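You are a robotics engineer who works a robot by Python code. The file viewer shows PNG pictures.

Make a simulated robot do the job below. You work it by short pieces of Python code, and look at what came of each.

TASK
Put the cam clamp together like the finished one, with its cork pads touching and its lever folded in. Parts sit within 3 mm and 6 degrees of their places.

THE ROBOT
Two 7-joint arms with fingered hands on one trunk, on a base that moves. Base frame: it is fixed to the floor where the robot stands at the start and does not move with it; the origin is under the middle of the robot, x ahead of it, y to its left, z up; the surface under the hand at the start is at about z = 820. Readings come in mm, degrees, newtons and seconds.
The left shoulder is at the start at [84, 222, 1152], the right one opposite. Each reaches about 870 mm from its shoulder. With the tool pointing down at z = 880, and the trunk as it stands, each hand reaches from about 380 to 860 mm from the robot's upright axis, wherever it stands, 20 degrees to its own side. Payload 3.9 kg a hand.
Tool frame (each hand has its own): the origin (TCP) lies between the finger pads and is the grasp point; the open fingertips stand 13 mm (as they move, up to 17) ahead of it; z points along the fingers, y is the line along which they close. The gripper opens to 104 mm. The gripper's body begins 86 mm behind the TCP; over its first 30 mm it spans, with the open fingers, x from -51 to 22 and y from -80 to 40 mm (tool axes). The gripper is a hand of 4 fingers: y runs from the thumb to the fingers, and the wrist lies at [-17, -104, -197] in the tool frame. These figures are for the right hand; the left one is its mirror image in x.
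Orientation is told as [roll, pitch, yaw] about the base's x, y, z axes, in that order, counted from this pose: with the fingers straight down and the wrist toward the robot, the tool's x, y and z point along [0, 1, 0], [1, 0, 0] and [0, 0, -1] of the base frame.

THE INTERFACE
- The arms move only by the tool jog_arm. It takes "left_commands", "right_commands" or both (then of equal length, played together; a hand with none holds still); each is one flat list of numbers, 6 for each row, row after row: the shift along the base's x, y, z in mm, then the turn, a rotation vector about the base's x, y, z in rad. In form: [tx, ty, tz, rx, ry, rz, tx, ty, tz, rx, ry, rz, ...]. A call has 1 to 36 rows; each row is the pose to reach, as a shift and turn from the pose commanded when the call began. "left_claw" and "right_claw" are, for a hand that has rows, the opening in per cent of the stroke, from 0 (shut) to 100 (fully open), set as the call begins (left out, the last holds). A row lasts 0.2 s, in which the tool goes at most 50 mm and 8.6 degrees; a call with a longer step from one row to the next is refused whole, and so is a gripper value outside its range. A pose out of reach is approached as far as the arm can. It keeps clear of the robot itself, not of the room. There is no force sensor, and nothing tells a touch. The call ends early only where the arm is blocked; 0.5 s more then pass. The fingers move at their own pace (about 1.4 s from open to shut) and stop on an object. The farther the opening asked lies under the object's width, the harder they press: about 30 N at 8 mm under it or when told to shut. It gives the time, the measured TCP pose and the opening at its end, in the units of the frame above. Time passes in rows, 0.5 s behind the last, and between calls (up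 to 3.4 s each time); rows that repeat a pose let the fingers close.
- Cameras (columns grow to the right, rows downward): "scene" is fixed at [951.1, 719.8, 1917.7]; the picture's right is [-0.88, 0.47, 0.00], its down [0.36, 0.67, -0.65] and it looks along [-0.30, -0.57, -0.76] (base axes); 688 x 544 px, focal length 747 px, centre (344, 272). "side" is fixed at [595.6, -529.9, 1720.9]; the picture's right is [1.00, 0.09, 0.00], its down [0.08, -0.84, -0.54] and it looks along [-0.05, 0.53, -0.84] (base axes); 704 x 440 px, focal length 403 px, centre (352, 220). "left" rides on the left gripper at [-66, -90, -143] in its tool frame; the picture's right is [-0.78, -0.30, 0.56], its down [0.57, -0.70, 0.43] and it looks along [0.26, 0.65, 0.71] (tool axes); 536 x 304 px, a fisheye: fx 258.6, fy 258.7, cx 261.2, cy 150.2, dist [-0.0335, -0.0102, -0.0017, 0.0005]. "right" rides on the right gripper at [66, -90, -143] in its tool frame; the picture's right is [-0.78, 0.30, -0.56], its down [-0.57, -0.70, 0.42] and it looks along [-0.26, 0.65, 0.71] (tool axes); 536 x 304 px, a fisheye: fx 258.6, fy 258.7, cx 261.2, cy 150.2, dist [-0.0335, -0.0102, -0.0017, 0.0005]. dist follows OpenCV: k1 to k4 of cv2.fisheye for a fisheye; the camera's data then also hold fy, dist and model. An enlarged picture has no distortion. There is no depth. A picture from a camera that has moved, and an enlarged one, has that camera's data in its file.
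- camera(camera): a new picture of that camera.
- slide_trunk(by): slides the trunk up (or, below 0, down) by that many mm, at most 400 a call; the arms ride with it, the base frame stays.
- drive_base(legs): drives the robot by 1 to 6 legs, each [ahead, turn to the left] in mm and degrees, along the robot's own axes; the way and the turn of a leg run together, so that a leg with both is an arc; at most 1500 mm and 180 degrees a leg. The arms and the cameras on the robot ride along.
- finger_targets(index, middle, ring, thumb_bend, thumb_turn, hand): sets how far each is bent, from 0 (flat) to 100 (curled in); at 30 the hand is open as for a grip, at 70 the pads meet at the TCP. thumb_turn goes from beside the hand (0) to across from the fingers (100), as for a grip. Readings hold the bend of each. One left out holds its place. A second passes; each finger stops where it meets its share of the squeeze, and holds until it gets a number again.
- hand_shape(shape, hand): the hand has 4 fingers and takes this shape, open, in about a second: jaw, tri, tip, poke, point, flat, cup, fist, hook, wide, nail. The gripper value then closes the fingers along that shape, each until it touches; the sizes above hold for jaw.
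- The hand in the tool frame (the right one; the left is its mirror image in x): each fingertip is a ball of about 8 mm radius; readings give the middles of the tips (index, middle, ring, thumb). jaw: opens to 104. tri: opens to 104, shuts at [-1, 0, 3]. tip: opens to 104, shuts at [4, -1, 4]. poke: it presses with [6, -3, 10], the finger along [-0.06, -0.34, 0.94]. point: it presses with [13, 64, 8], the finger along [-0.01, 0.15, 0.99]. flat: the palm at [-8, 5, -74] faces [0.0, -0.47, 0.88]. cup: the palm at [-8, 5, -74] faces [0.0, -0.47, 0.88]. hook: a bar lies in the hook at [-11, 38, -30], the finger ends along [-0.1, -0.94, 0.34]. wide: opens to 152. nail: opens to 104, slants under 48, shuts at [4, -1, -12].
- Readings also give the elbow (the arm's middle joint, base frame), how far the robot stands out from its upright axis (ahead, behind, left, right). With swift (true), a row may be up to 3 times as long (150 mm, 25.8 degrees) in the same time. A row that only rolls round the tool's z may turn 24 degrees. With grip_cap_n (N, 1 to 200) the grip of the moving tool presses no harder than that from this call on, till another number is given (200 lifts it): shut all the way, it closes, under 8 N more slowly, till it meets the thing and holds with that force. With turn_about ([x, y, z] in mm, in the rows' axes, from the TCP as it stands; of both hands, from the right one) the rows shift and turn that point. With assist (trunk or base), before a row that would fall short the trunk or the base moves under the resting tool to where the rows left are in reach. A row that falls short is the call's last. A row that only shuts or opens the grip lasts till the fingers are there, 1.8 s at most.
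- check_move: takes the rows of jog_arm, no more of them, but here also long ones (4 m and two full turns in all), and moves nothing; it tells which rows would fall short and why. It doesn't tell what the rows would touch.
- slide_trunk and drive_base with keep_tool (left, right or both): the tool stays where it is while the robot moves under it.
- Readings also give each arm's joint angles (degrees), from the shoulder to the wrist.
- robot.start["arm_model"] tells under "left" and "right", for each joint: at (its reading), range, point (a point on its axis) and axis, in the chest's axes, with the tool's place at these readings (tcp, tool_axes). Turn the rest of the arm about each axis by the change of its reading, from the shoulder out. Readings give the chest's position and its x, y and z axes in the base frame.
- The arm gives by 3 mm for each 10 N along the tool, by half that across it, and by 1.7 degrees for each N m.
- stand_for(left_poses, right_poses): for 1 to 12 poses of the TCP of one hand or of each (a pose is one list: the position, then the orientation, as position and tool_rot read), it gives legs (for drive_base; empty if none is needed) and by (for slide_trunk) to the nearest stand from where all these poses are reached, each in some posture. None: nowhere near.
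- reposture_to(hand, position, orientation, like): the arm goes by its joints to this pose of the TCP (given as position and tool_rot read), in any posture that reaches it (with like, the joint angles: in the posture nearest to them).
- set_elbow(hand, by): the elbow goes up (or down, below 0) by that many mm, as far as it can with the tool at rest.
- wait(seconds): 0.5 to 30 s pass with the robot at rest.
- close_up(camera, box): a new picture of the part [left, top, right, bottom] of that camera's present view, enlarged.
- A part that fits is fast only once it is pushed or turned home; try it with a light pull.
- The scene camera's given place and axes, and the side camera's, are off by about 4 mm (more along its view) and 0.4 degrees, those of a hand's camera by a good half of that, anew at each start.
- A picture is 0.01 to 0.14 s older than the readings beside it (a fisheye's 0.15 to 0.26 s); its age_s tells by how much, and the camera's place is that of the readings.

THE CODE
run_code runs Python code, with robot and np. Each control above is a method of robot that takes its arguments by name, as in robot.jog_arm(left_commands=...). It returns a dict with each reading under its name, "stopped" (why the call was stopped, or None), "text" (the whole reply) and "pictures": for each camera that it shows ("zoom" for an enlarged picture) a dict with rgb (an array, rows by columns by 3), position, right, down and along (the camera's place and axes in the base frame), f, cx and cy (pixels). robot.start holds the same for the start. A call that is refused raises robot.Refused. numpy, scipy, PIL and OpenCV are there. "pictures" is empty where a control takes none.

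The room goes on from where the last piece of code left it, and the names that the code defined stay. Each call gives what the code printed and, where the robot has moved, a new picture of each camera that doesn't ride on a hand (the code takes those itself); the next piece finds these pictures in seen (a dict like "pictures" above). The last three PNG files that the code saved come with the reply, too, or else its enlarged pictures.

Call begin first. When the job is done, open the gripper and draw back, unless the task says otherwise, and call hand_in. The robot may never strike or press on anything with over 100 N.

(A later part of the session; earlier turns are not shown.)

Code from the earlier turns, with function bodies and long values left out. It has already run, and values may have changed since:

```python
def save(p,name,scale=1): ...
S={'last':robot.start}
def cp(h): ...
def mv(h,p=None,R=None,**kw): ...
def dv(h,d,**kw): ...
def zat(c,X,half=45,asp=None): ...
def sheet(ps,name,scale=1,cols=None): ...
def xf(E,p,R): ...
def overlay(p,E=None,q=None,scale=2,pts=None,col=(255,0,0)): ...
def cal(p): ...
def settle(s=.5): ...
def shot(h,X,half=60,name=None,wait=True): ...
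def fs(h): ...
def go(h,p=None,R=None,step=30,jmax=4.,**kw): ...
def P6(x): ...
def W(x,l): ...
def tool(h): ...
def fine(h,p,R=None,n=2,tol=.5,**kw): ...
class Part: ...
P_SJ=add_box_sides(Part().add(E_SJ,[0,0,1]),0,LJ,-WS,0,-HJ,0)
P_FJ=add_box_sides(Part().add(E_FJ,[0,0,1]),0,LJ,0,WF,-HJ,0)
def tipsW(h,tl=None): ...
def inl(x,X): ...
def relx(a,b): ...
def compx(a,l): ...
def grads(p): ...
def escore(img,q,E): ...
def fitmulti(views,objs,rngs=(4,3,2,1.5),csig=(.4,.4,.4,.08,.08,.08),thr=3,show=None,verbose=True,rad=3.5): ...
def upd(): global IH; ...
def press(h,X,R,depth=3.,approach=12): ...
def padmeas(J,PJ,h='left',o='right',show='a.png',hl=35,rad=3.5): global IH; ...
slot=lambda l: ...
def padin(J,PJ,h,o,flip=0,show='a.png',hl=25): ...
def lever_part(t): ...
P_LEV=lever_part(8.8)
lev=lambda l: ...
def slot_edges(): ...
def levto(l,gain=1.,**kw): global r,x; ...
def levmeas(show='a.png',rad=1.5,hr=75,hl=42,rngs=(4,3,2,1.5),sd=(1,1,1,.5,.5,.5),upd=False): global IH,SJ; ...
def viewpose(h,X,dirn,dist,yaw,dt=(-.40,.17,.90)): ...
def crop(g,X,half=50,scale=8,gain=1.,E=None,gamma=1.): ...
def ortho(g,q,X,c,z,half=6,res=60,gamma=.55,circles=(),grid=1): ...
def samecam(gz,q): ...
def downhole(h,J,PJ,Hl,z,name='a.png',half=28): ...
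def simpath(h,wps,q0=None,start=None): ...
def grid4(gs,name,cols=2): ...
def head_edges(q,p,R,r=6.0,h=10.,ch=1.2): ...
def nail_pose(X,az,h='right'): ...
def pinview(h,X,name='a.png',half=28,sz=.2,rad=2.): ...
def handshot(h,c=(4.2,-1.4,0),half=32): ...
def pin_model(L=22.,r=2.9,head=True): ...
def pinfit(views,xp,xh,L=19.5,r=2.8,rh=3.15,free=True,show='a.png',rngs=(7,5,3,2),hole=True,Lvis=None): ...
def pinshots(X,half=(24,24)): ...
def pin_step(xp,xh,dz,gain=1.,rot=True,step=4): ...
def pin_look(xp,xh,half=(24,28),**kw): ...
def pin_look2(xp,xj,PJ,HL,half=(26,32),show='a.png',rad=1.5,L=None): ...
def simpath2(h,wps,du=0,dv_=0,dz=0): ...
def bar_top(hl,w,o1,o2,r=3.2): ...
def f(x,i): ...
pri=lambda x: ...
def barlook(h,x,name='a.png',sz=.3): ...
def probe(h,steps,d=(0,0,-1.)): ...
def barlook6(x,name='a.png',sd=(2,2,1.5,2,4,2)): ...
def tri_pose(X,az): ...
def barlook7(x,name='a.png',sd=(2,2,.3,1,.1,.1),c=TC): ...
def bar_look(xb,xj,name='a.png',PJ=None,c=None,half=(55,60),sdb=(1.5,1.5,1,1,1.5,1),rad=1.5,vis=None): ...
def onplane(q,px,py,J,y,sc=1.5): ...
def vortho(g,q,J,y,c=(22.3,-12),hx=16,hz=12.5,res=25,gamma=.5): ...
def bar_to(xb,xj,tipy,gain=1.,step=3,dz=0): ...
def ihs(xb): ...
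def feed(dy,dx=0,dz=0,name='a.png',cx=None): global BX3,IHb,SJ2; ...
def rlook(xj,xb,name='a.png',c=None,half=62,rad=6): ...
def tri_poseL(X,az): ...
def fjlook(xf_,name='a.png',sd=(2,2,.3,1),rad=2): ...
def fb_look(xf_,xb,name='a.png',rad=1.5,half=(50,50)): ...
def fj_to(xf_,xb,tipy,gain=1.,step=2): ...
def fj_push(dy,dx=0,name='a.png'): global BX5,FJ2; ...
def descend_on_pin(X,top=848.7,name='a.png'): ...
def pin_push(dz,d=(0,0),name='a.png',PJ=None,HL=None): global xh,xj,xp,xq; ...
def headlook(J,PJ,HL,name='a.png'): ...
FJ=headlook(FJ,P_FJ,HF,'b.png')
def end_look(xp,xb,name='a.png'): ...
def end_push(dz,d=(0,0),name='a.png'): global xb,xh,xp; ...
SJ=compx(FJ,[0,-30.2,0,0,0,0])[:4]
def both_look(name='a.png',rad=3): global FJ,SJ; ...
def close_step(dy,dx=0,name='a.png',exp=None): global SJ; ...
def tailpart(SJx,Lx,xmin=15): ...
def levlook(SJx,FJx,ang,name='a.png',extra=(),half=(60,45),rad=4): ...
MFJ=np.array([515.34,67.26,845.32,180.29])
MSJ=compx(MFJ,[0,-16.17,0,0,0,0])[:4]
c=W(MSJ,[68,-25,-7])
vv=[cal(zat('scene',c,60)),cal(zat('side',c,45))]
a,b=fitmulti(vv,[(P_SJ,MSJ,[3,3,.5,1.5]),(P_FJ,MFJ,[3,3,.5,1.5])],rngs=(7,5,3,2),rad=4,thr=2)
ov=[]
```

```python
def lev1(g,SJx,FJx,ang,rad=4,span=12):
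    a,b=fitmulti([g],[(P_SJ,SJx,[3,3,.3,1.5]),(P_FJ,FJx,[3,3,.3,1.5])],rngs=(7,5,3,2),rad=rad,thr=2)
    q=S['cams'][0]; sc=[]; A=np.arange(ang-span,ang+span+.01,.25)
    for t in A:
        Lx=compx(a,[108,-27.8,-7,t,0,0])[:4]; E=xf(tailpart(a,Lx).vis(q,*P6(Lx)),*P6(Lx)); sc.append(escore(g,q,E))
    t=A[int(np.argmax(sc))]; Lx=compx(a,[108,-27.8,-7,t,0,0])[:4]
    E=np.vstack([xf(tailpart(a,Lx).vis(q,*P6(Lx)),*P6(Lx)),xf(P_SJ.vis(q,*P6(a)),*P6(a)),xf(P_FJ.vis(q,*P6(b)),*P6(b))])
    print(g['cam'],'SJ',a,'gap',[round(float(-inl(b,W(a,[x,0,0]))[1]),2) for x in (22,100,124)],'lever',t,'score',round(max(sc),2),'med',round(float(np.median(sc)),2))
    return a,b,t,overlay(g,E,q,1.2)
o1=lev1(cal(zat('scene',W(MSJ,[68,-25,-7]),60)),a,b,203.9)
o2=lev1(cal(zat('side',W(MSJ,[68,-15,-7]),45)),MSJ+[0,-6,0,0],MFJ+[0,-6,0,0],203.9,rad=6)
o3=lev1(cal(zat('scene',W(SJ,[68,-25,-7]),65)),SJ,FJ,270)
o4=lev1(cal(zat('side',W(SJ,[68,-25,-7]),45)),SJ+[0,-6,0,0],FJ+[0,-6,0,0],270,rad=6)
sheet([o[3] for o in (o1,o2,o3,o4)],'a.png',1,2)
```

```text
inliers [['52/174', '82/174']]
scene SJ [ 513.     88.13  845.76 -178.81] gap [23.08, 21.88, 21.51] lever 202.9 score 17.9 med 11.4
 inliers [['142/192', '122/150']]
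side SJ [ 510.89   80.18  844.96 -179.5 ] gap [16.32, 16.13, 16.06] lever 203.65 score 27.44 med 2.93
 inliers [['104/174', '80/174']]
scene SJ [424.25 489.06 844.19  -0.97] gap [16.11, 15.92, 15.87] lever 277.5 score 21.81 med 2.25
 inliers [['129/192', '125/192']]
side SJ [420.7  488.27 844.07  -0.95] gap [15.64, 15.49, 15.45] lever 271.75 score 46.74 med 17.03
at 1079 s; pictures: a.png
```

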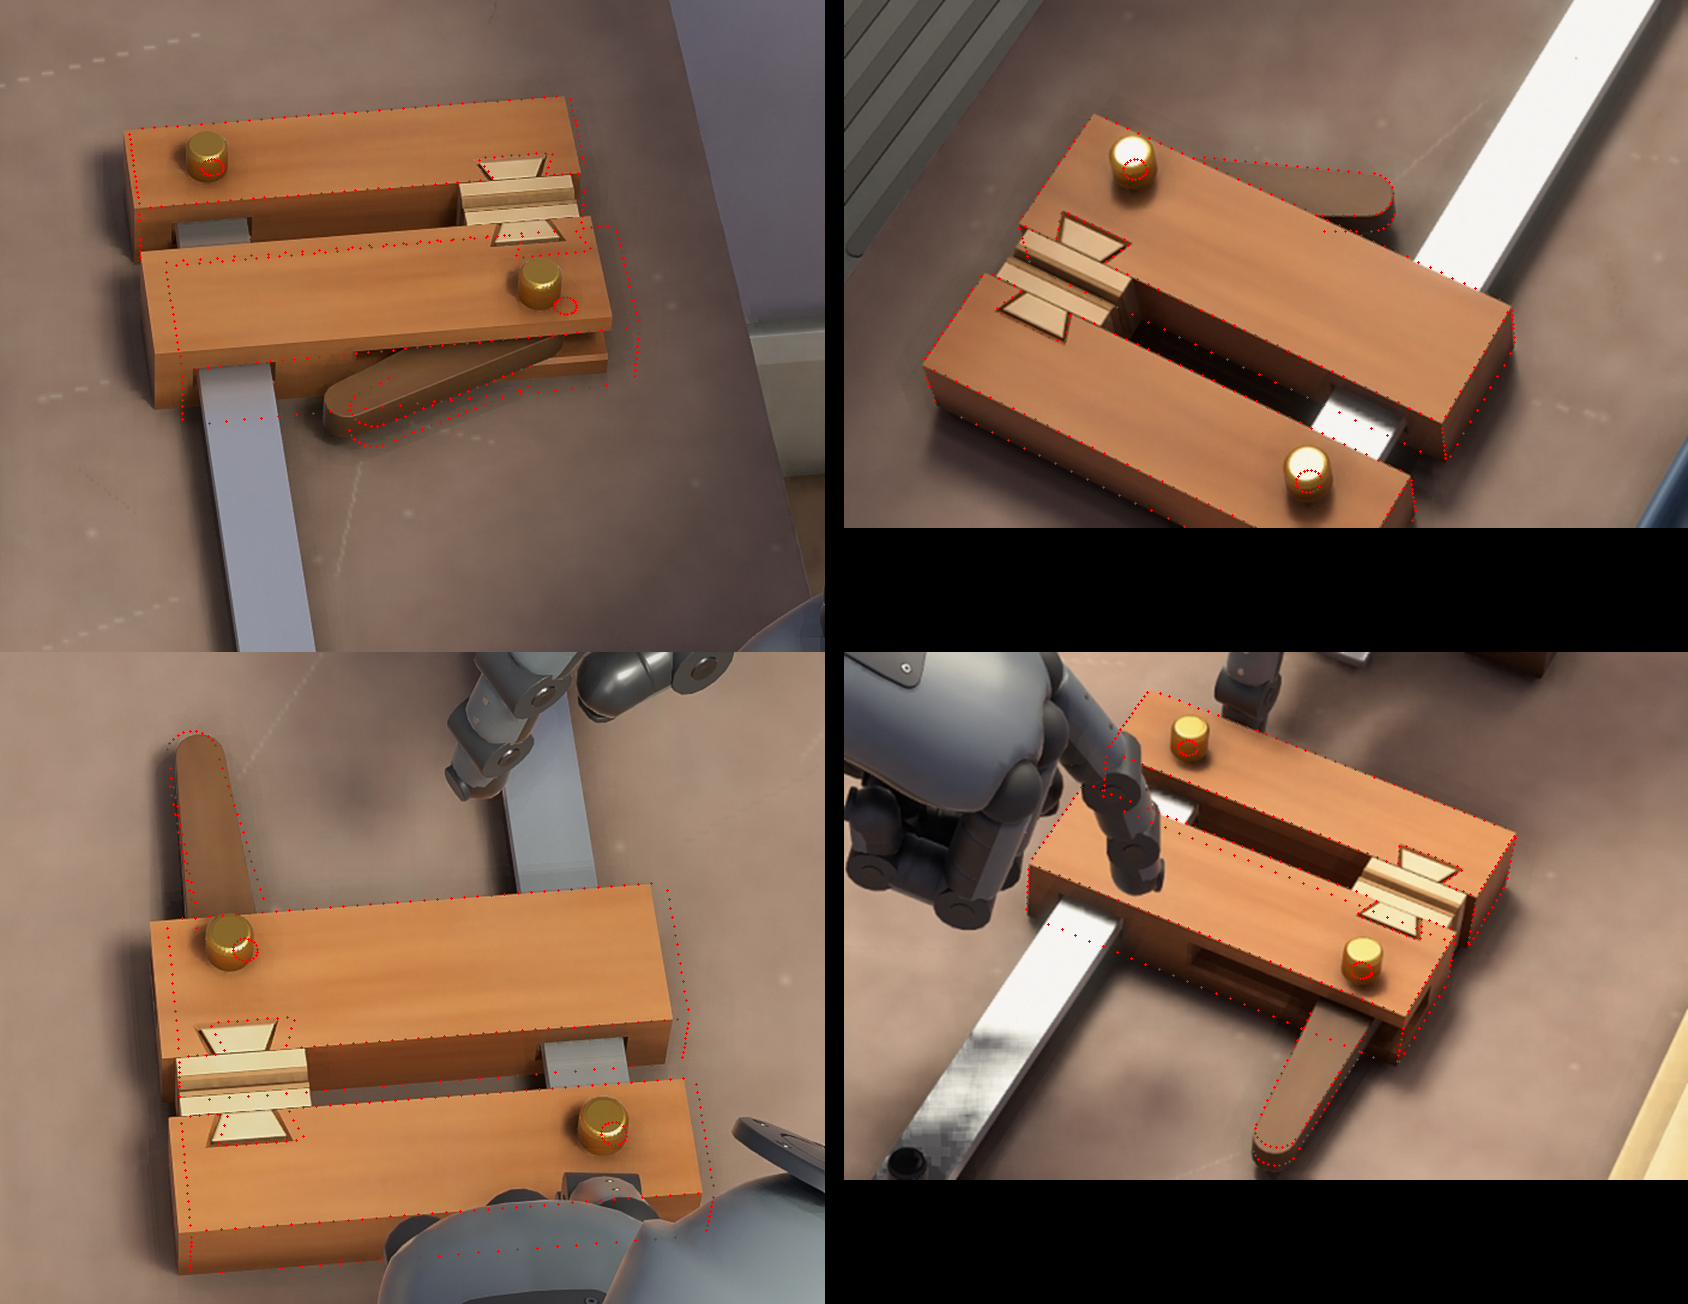

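```python
SJ=np.array([424.12,491.2,844.24,-1.0]); FJ=np.array([424.1,507.6,844.27,-1.3])
RR=cp('right')[1].copy()
def levpt(ang,off,r=55,z=-10.): 
    return W(compx(SJ,[108,-27.8,0,ang,0,0])[:4],[r,off,z])
def tipto(X): return X-RR@np.array([13.0,63.3,-0.5])
X=levpt(271.75,21); print(X,tipto(X),tipsW('right')[0])
go('right',tipto(X)+[0,0,45],RR,step=20,quiet=True)
fine('right',tipto(X)+[0,0,18],RR,step=8); settle()
print('tip in SJ',inl(SJ,tipsW('right')[0]))
sheet([zat('scene',X,45),zat('side',X,40)],'a.png',1,2)
```

```text
[553.34 406.8  834.24] [498.3  372.93 833.74] [466.38 436.59 879.92]
right at [499.38 371.1  852.24] [ 0.15 -0.19 20.25] want [498.3  372.93 851.74]
tip in SJ [130.   -85.03   8.23]
at 1083 s; pictures: scene, side, a.png
```

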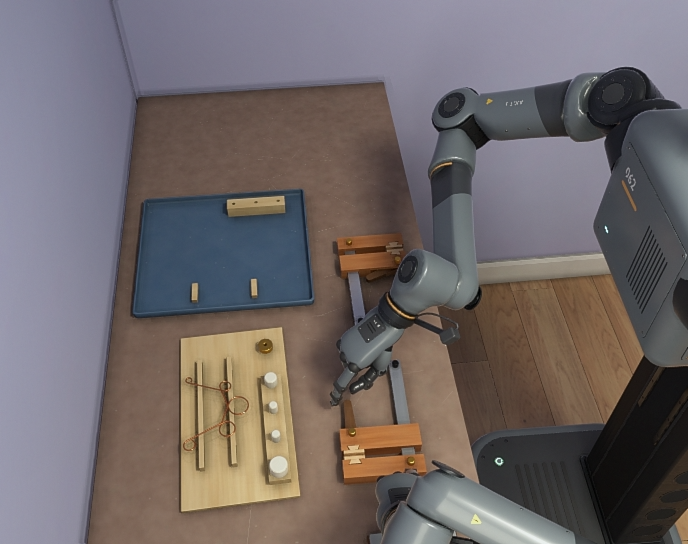

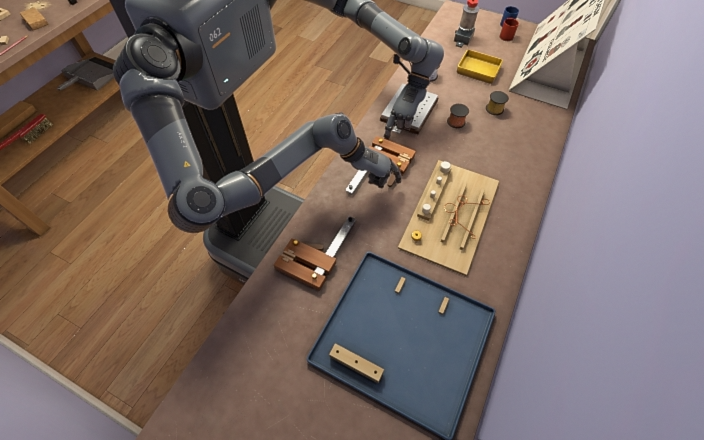

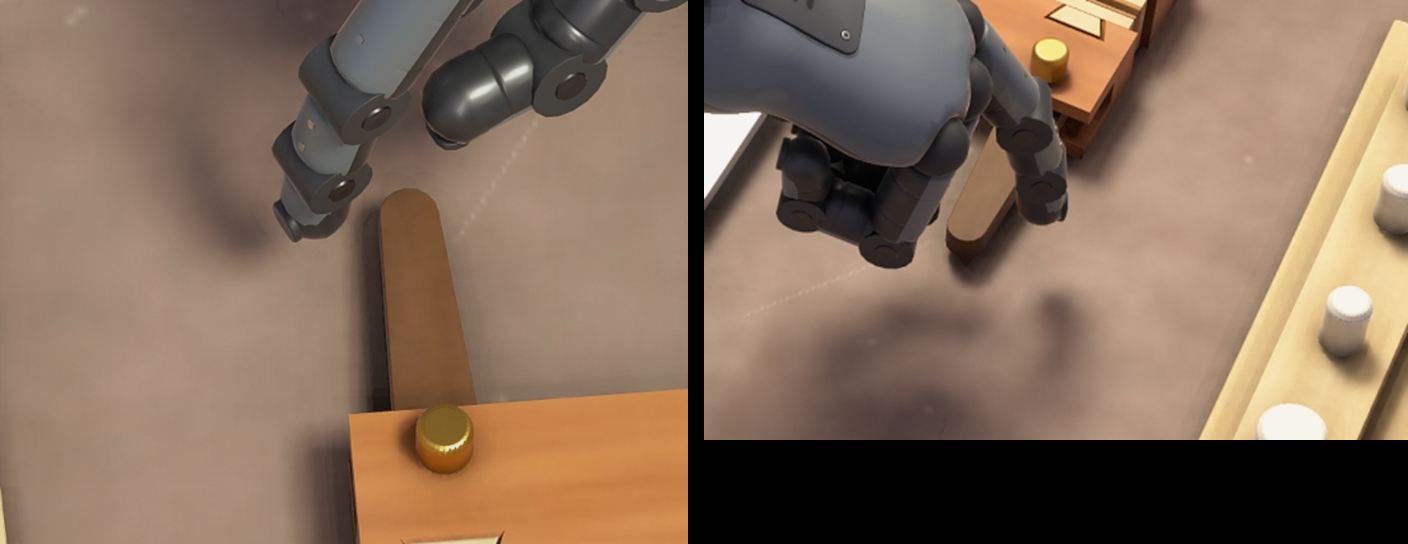

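```python
fine('right',tipto(levpt(271.75,21,53)),RR,step=6,n=1); settle()
print('tip in SJ',inl(SJ,tipsW('right')[0]))
OFF=cp('right')[0]-tool('right')[0]; print(OFF)
def arc(a0,a1,off=15,r=53,da=3):
    n=max(1,int(np.ceil(abs(a1-a0)/da))); p0=cp('right')[0]
    for t in np.linspace(a0,a1,n+1)[1:]:
        pass
    pts=[tipto(levpt(t,off,r))+OFF for t in np.linspace(a0,a1,n+1)]
    return pts
```

```text
right at [499.1  374.45 833.59] [ 0.11 -0.17 20.28] want [498.27 374.93 833.74]
tip in SJ [129.97 -81.15 -10.9 ]
[-0.27 -0.23 -0.1 ]
at 1086 s; pictures: scene, side
```

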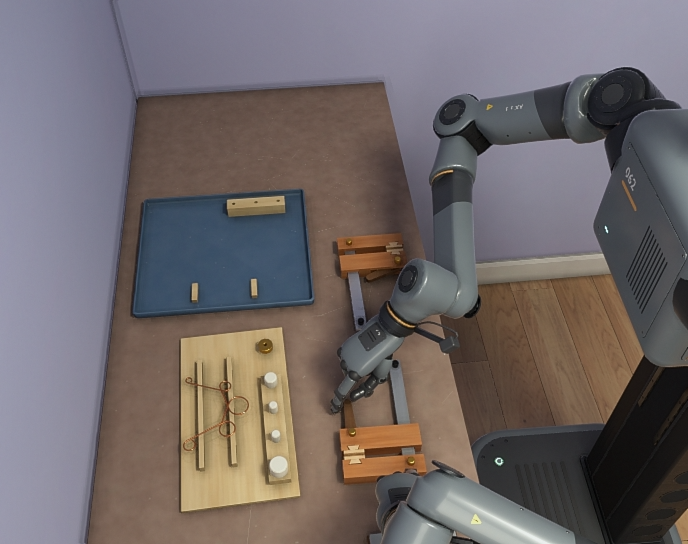

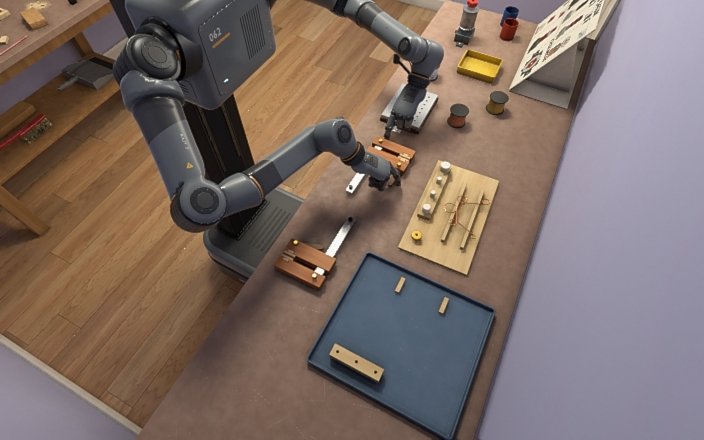

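```python
def swing(a0,a1,off=15,r=53,da=6):
    n=max(1,int(np.ceil(abs(a1-a0)/da)))
    for t in np.linspace(a0,a1,n+1)[1:]:
        res=mv('right',tipto(levpt(t,off,r))+OFF,RR,step=2.,quiet=True)
        if res['stopped']: print('stopped',res['stopped']); break
    settle(); fs('right'); print('tip in SJ',inl(SJ,tipsW('right')[0]))
SCN=[SJ+[4.5,-2,0,0],FJ+[4.5,-2,0,0]]
def look_sc(ang,name='a.png'):
    o=lev1(cal(zat('scene',W(SJ,[68,-25,-7]),65)),SCN[0],SCN[1],ang,rad=3)
    SCN[0],SCN[1]=o[0],o[1]; print('FJ',o[1])
    sheet([o[3],shot('right',W(SJ,[75,-25,-7]),90)],name,1,2); return o[2]
look_sc(271.7)
swing(271.75,260)
look_sc(260)
```

```text
inliers [['132/174', '127/174']]
scene SJ [430.18 490.74 844.34  -0.96] gap [15.96, 15.79, 15.74] lever 271.7 score 34.49 med 5.64
FJ [430.16 506.76 844.53  -1.08]
right point w 95.6 bend [30.0, 100.0, 100.0, 100.0, 88.0] tips [[12.9, 61.7, 0.4], [-10.7, -6.9, -56.1], [-30.0, -10.3, -61.4], [17.3, 30.0, -26.5]]
tip in SJ [111.94 -83.62 -11.14]
 inliers [['132/174', '127/174']]
scene SJ [430.64 490.68 844.42  -0.97] gap [16.01, 15.88, 15.83] lever 258.25 score 28.09 med 5.84
FJ [430.63 506.74 844.76  -1.07]
at 1090 s; pictures: scene, side, a.png
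```

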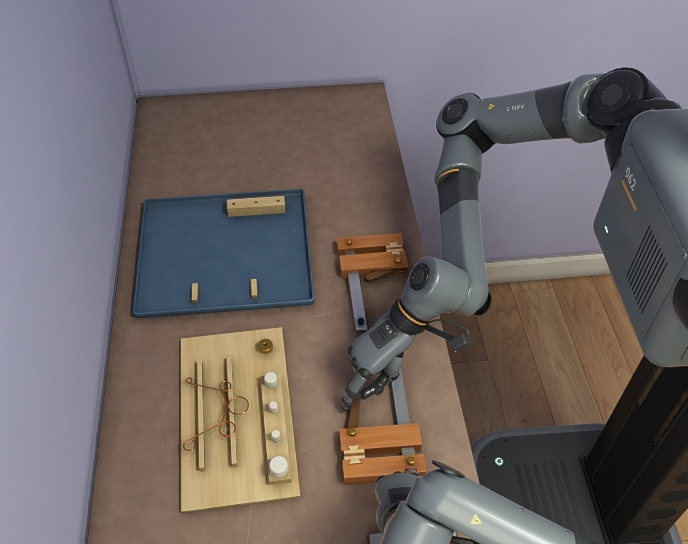

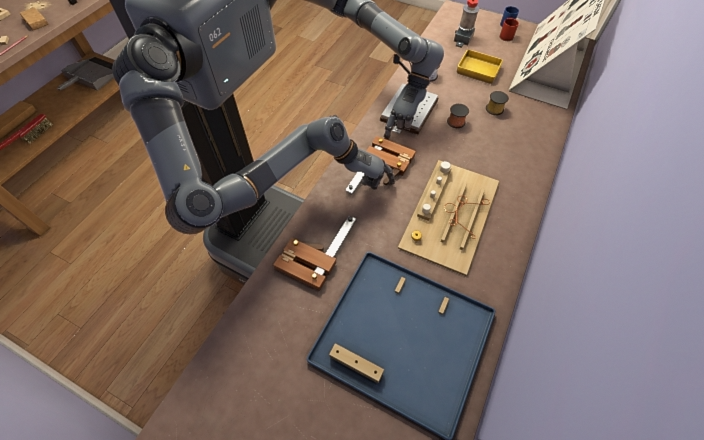

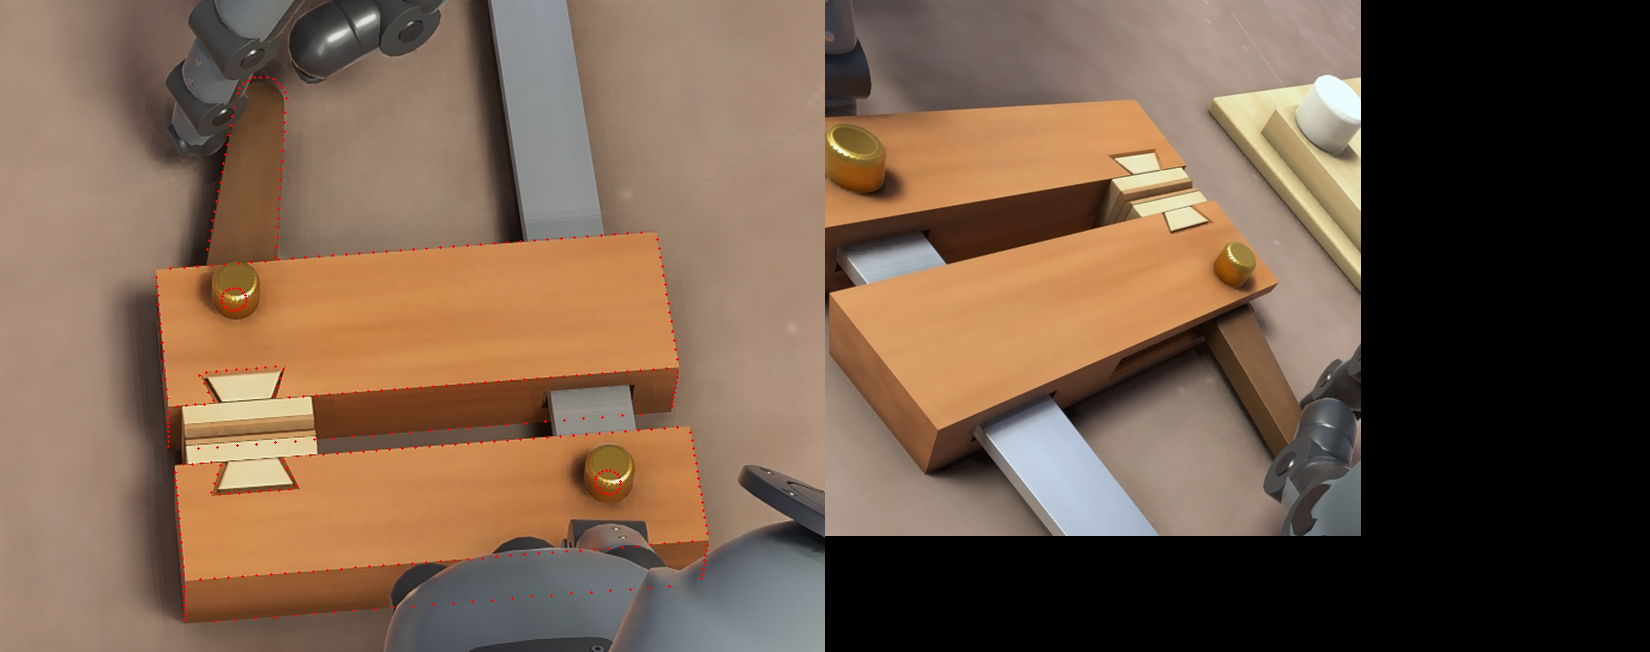

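```python
swing(260,240); look_sc(238)
swing(240,221); look_sc(219)
```

```text
right point w 95.6 bend [30.0, 100.0, 100.0, 100.0, 88.0] tips [[12.9, 61.7, 0.4], [-10.7, -6.9, -56.1], [-30.0, -10.3, -61.4], [17.3, 30.0, -26.5]]
tip in SJ [ 92.64 -82.26 -10.64]
 inliers [['131/174', '125/174']]
scene SJ [430.69 490.56 844.5   -0.96] gap [16.08, 15.93, 15.88] lever 239.25 score 42.53 med 7.83
FJ [430.69 506.68 844.96  -1.07]
right point w 95.6 bend [30.0, 100.0, 100.0, 100.0, 88.0] tips [[12.9, 61.7, 0.4], [-10.7, -6.9, -56.1], [-30.0, -10.3, -61.4], [17.3, 30.0, -26.5]]
tip in SJ [ 75.5  -73.73 -10.28]
 inliers [['133/174', '125/174']]
scene SJ [430.71 490.46 844.63  -0.95] gap [16.08, 15.94, 15.9] lever 219.25 score 43.19 med 7.0
FJ [430.71 506.58 845.11  -1.06]
at 1099 s; pictures: scene, side, a.png
```

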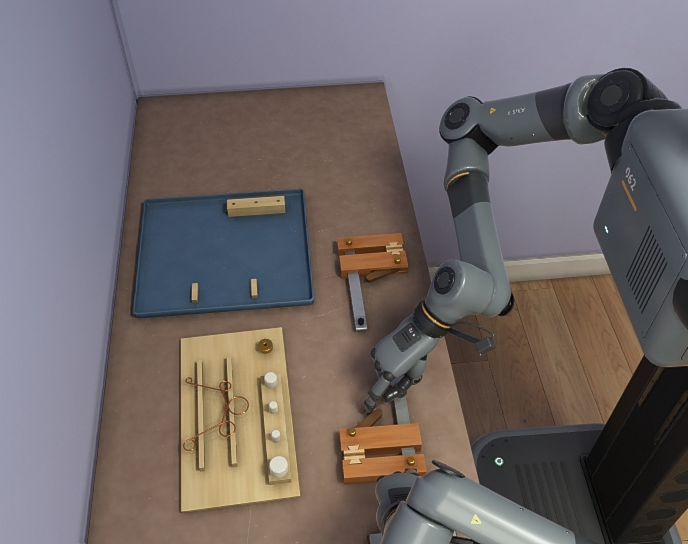

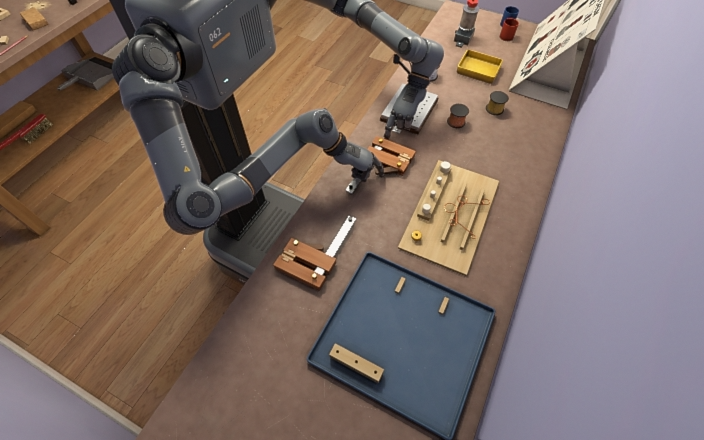

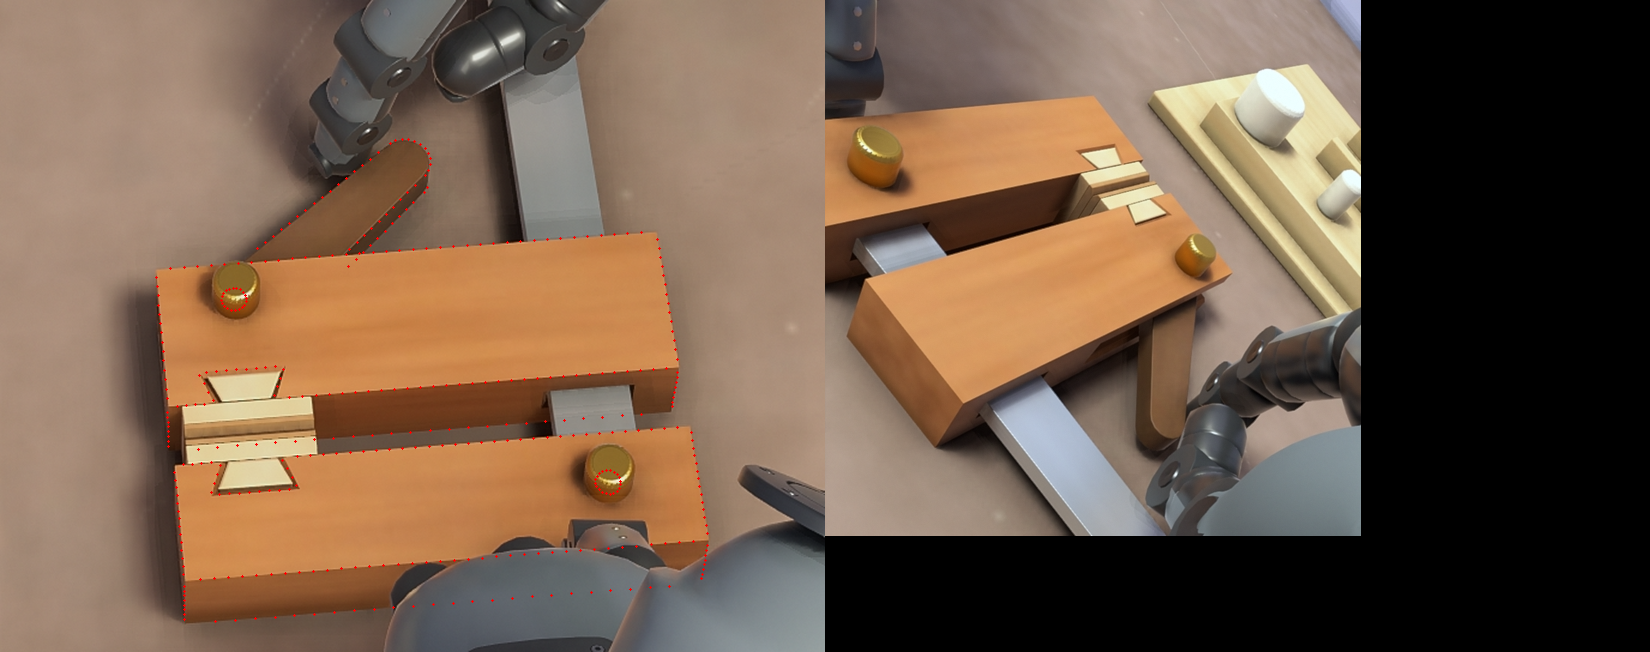

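```python
swing(221,210,da=4); look_sc(208)
```

```text
right point w 95.6 bend [30.0, 100.0, 100.0, 100.0, 88.0] tips [[12.9, 61.7, 0.4], [-10.7, -6.9, -56.1], [-30.0, -10.3, -61.4], [17.3, 30.0, -26.5]]
tip in SJ [ 66.87 -68.53 -10.39]
 inliers [['134/174', '124/174']]
scene SJ [430.58 490.27 844.74  -0.95] gap [16.07, 15.95, 15.91] lever 209.5 score 37.12 med 5.82
FJ [430.59 506.39 845.24  -1.04]
at 1102 s; pictures: scene, side, a.png
```

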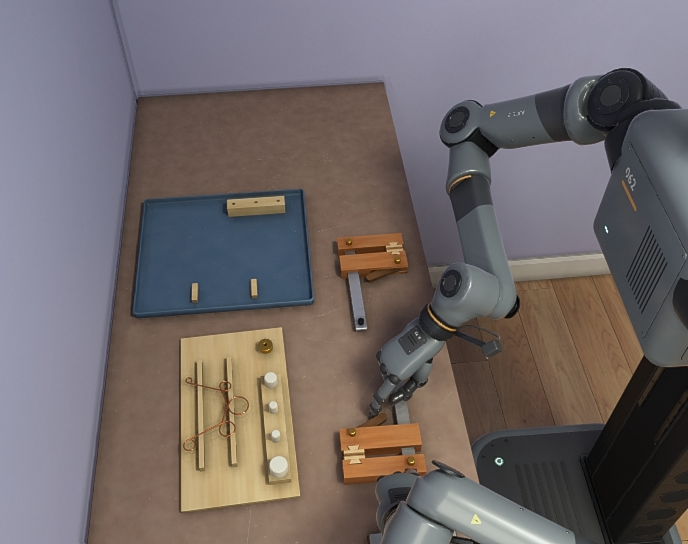

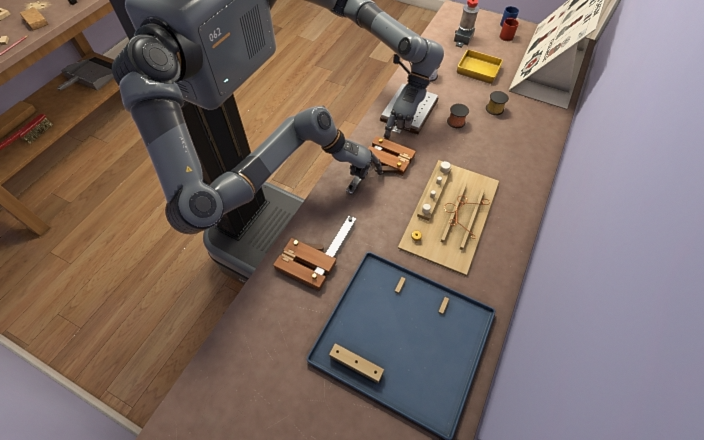

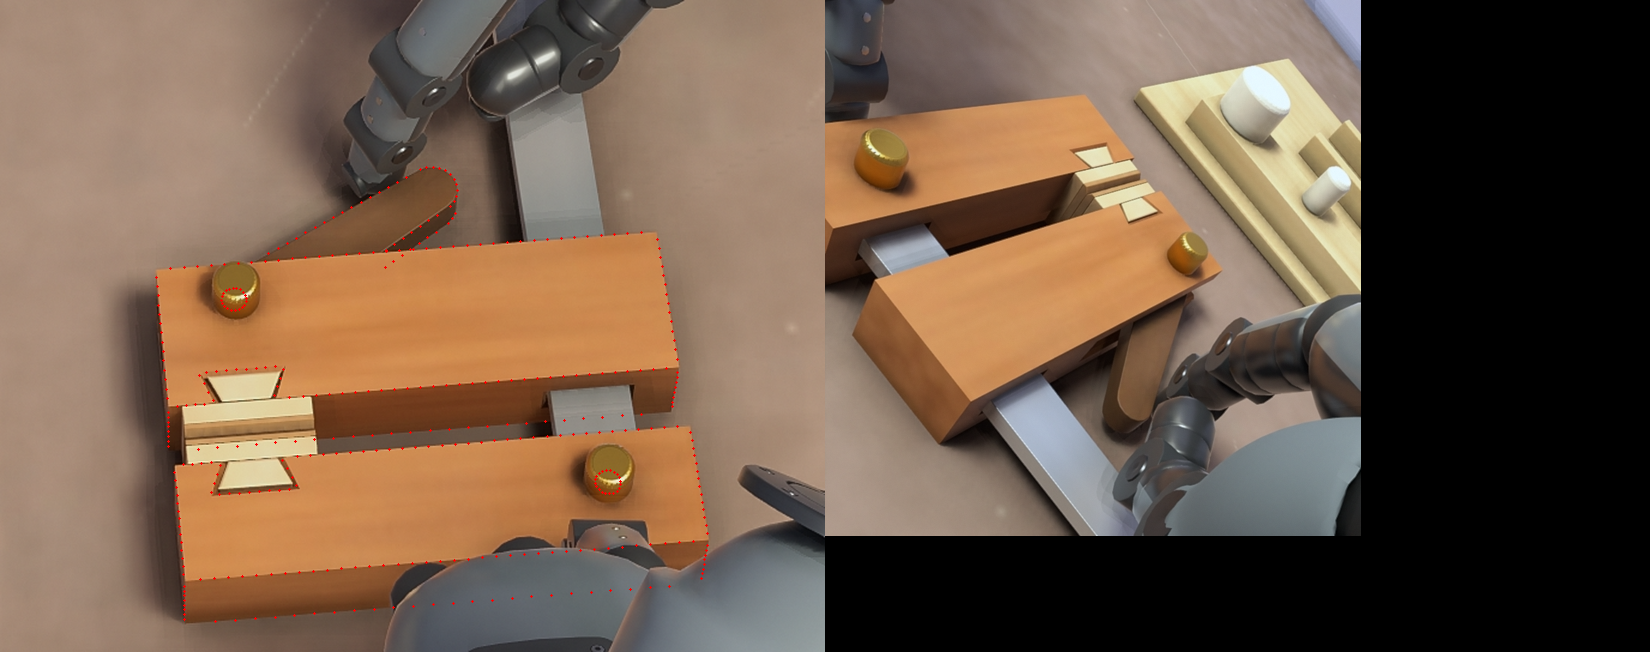

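```python
swing(210,206,da=4); t=look_sc(205)
```

```text
right point w 95.6 bend [30.0, 100.0, 100.0, 100.0, 88.0] tips [[12.9, 61.7, 0.4], [-10.7, -6.9, -56.1], [-30.0, -10.3, -61.4], [17.3, 30.0, -26.5]]
tip in SJ [ 64.38 -64.73 -10.8 ]
 inliers [['132/174', '125/174']]
scene SJ [430.5  490.13 844.84  -0.95] gap [16.1, 15.97, 15.92] lever 205.0 score 32.82 med 5.24
FJ [430.52 506.28 845.38  -1.05]
at 1104 s; pictures: scene, side, a.png
```

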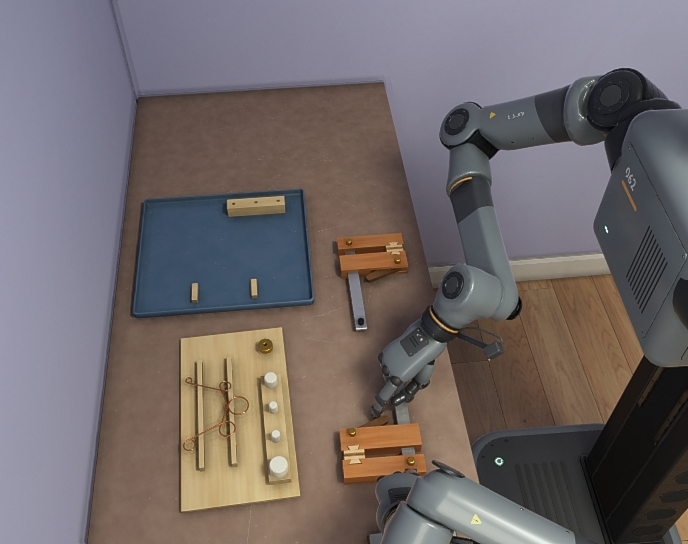

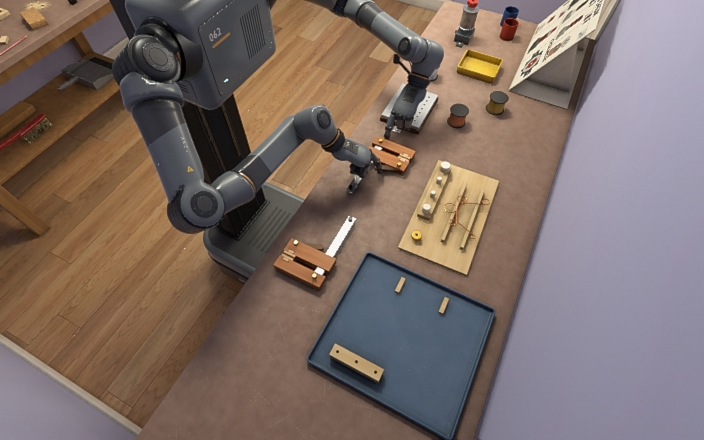

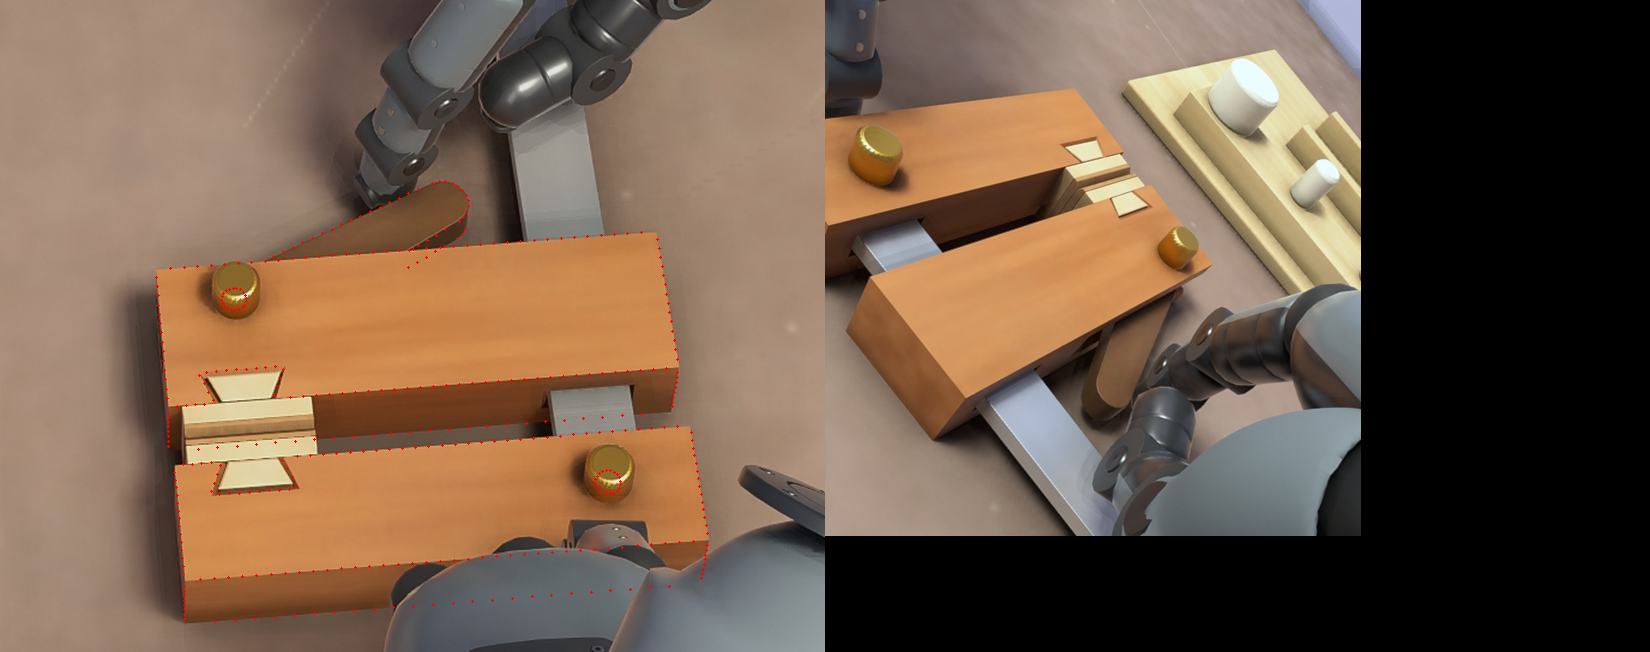

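```python
swing(206,204.6,da=4); t=look_sc(203.5)
o=lev1(shot('right',W(SJ,[68,-20,-7]),100),SJ,FJ,203.5,rad=3)
save({'rgb':o[3]},'b.png',1.3)
```

```text
right point w 95.6 bend [30.0, 100.0, 100.0, 100.0, 88.0] tips [[12.9, 61.7, 0.4], [-10.7, -6.9, -56.1], [-30.0, -10.3, -61.4], [17.3, 30.0, -26.5]]
tip in SJ [ 64.45 -63.5  -11.52]
 inliers [['134/174', '127/174']]
scene SJ [430.52 490.12 844.94  -0.94] gap [16.11, 15.97, 15.93] lever 203.75 score 31.63 med 4.89
FJ [430.54 506.27 845.51  -1.04]
 inliers [['145/192', '134/183']]
right SJ [425.34 491.58 844.18  -1.07] gap [15.75, 15.58, 15.53] lever 204.0 score 29.55 med 4.16
at 1106 s; pictures: scene, side, a.png, b.png
```

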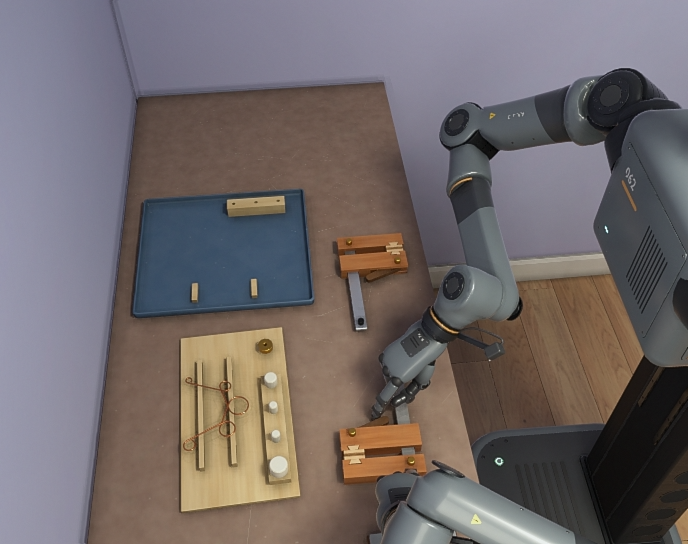

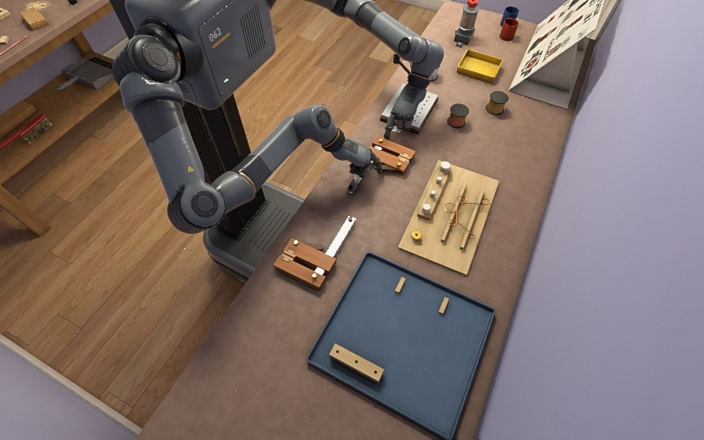

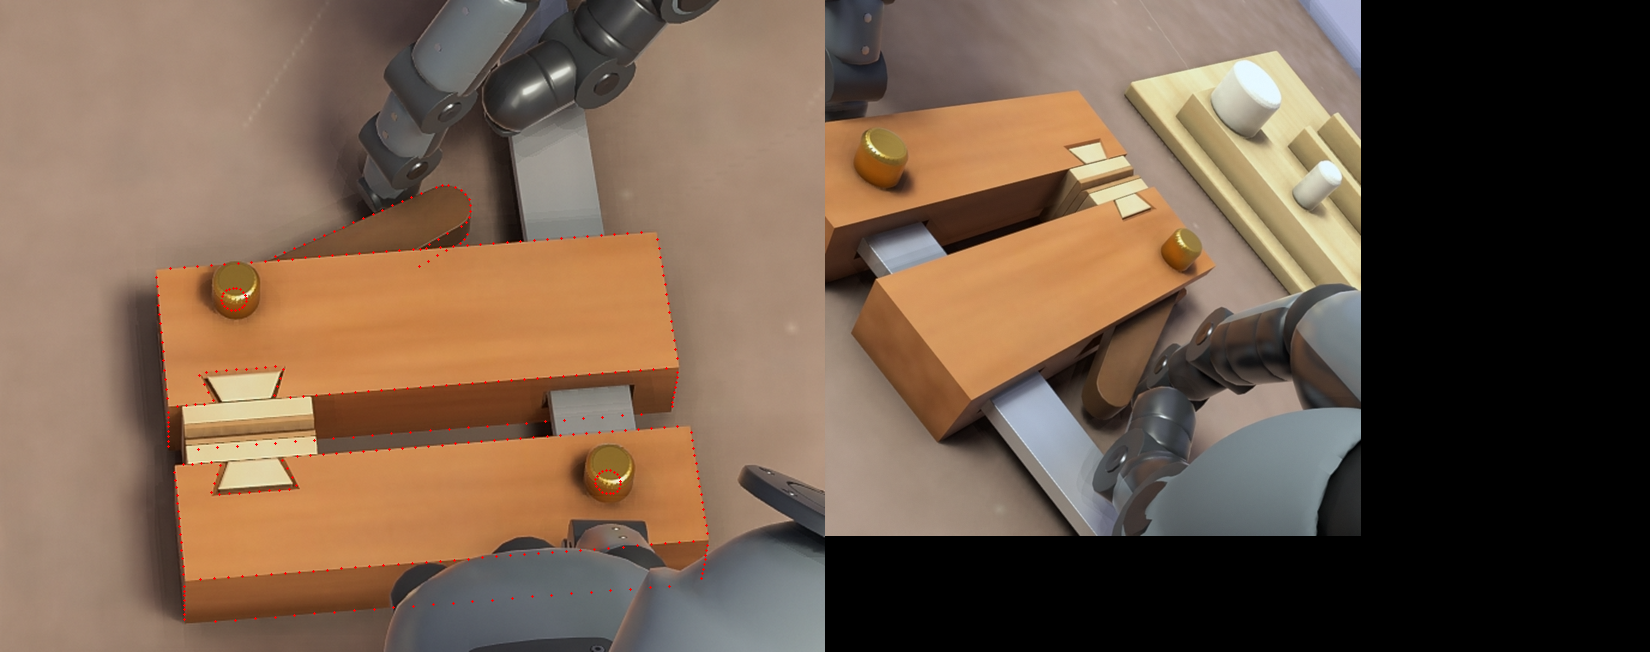

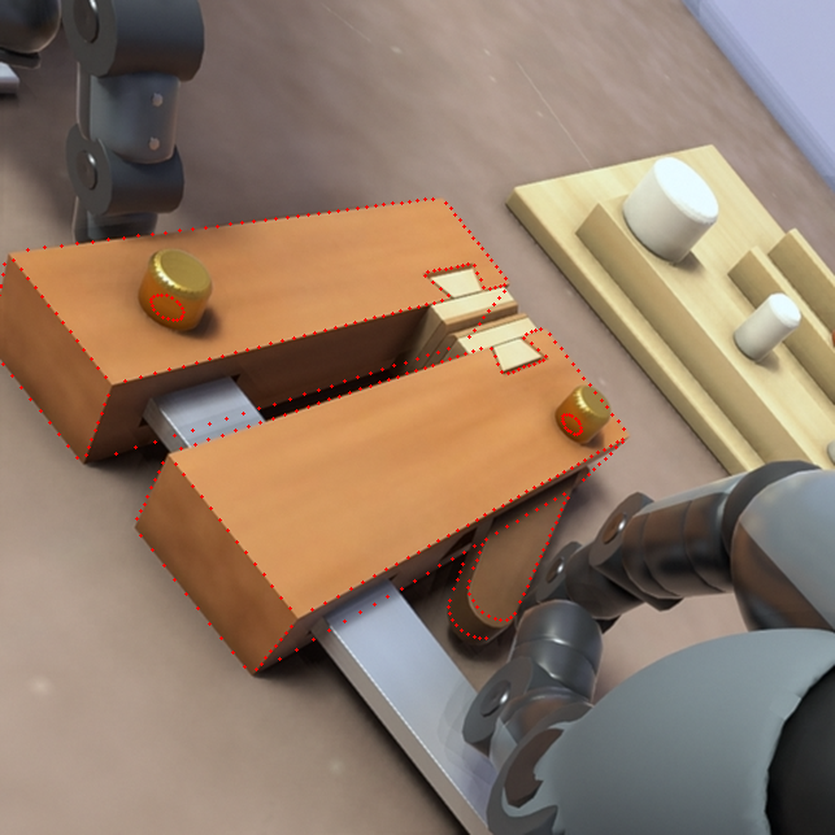

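```python
dv('right',[2.5,-6,1],step=2.5,quiet=True); dv('right',[0,0,60],step=12,quiet=True)
dv('left',[0,5,1],step=2.5,quiet=True); dv('left',[0,0,70],step=12,quiet=True)
go('right',[500,370,950],RR,step=25,quiet=True)
go('left',[560,620,960],cp('left')[1],step=25,quiet=True)
settle()
c=W(SJ,[68,-15,-7])
res=[lev1(cal(zat('scene',c,65)),SCN[0],SCN[1],203.7,rad=3),lev1(cal(zat('side',c,45)),SJ+[-3.4,-3,0,0],FJ+[-3.4,-3,0,0],203.7,rad=3),
     lev1(shot('right',c,70),SJ,FJ,203.7,rad=3),lev1(shot('left',c,70),SJ,FJ,203.7,rad=3)]
sheet([o[3] for o in res],'a.png',1,2)
```

```text
inliers [['92/174', '29/174']]
scene SJ [430.75 490.82 845.05  -0.9 ] gap [15.94, 14.57, 14.15] lever 203.95 score 32.26 med 4.49
 inliers [['101/192', '44/192']]
side SJ [420.22 487.18 844.06  -0.91] gap [20.11, 20.17, 20.19] lever 205.7 score 46.3 med 13.61
 inliers [['142/192', '133/181']]
right SJ [424.49 491.14 844.28  -1.08] gap [15.71, 15.63, 15.6] lever 204.7 score 32.57 med 11.2
 inliers [['116/174', '146/174']]
left SJ [424.31 492.08 844.2   -0.96] gap [15.76, 15.57, 15.52] lever 203.7 score 27.07 med 5.96
at 1115 s; pictures: scene, side, a.png
```

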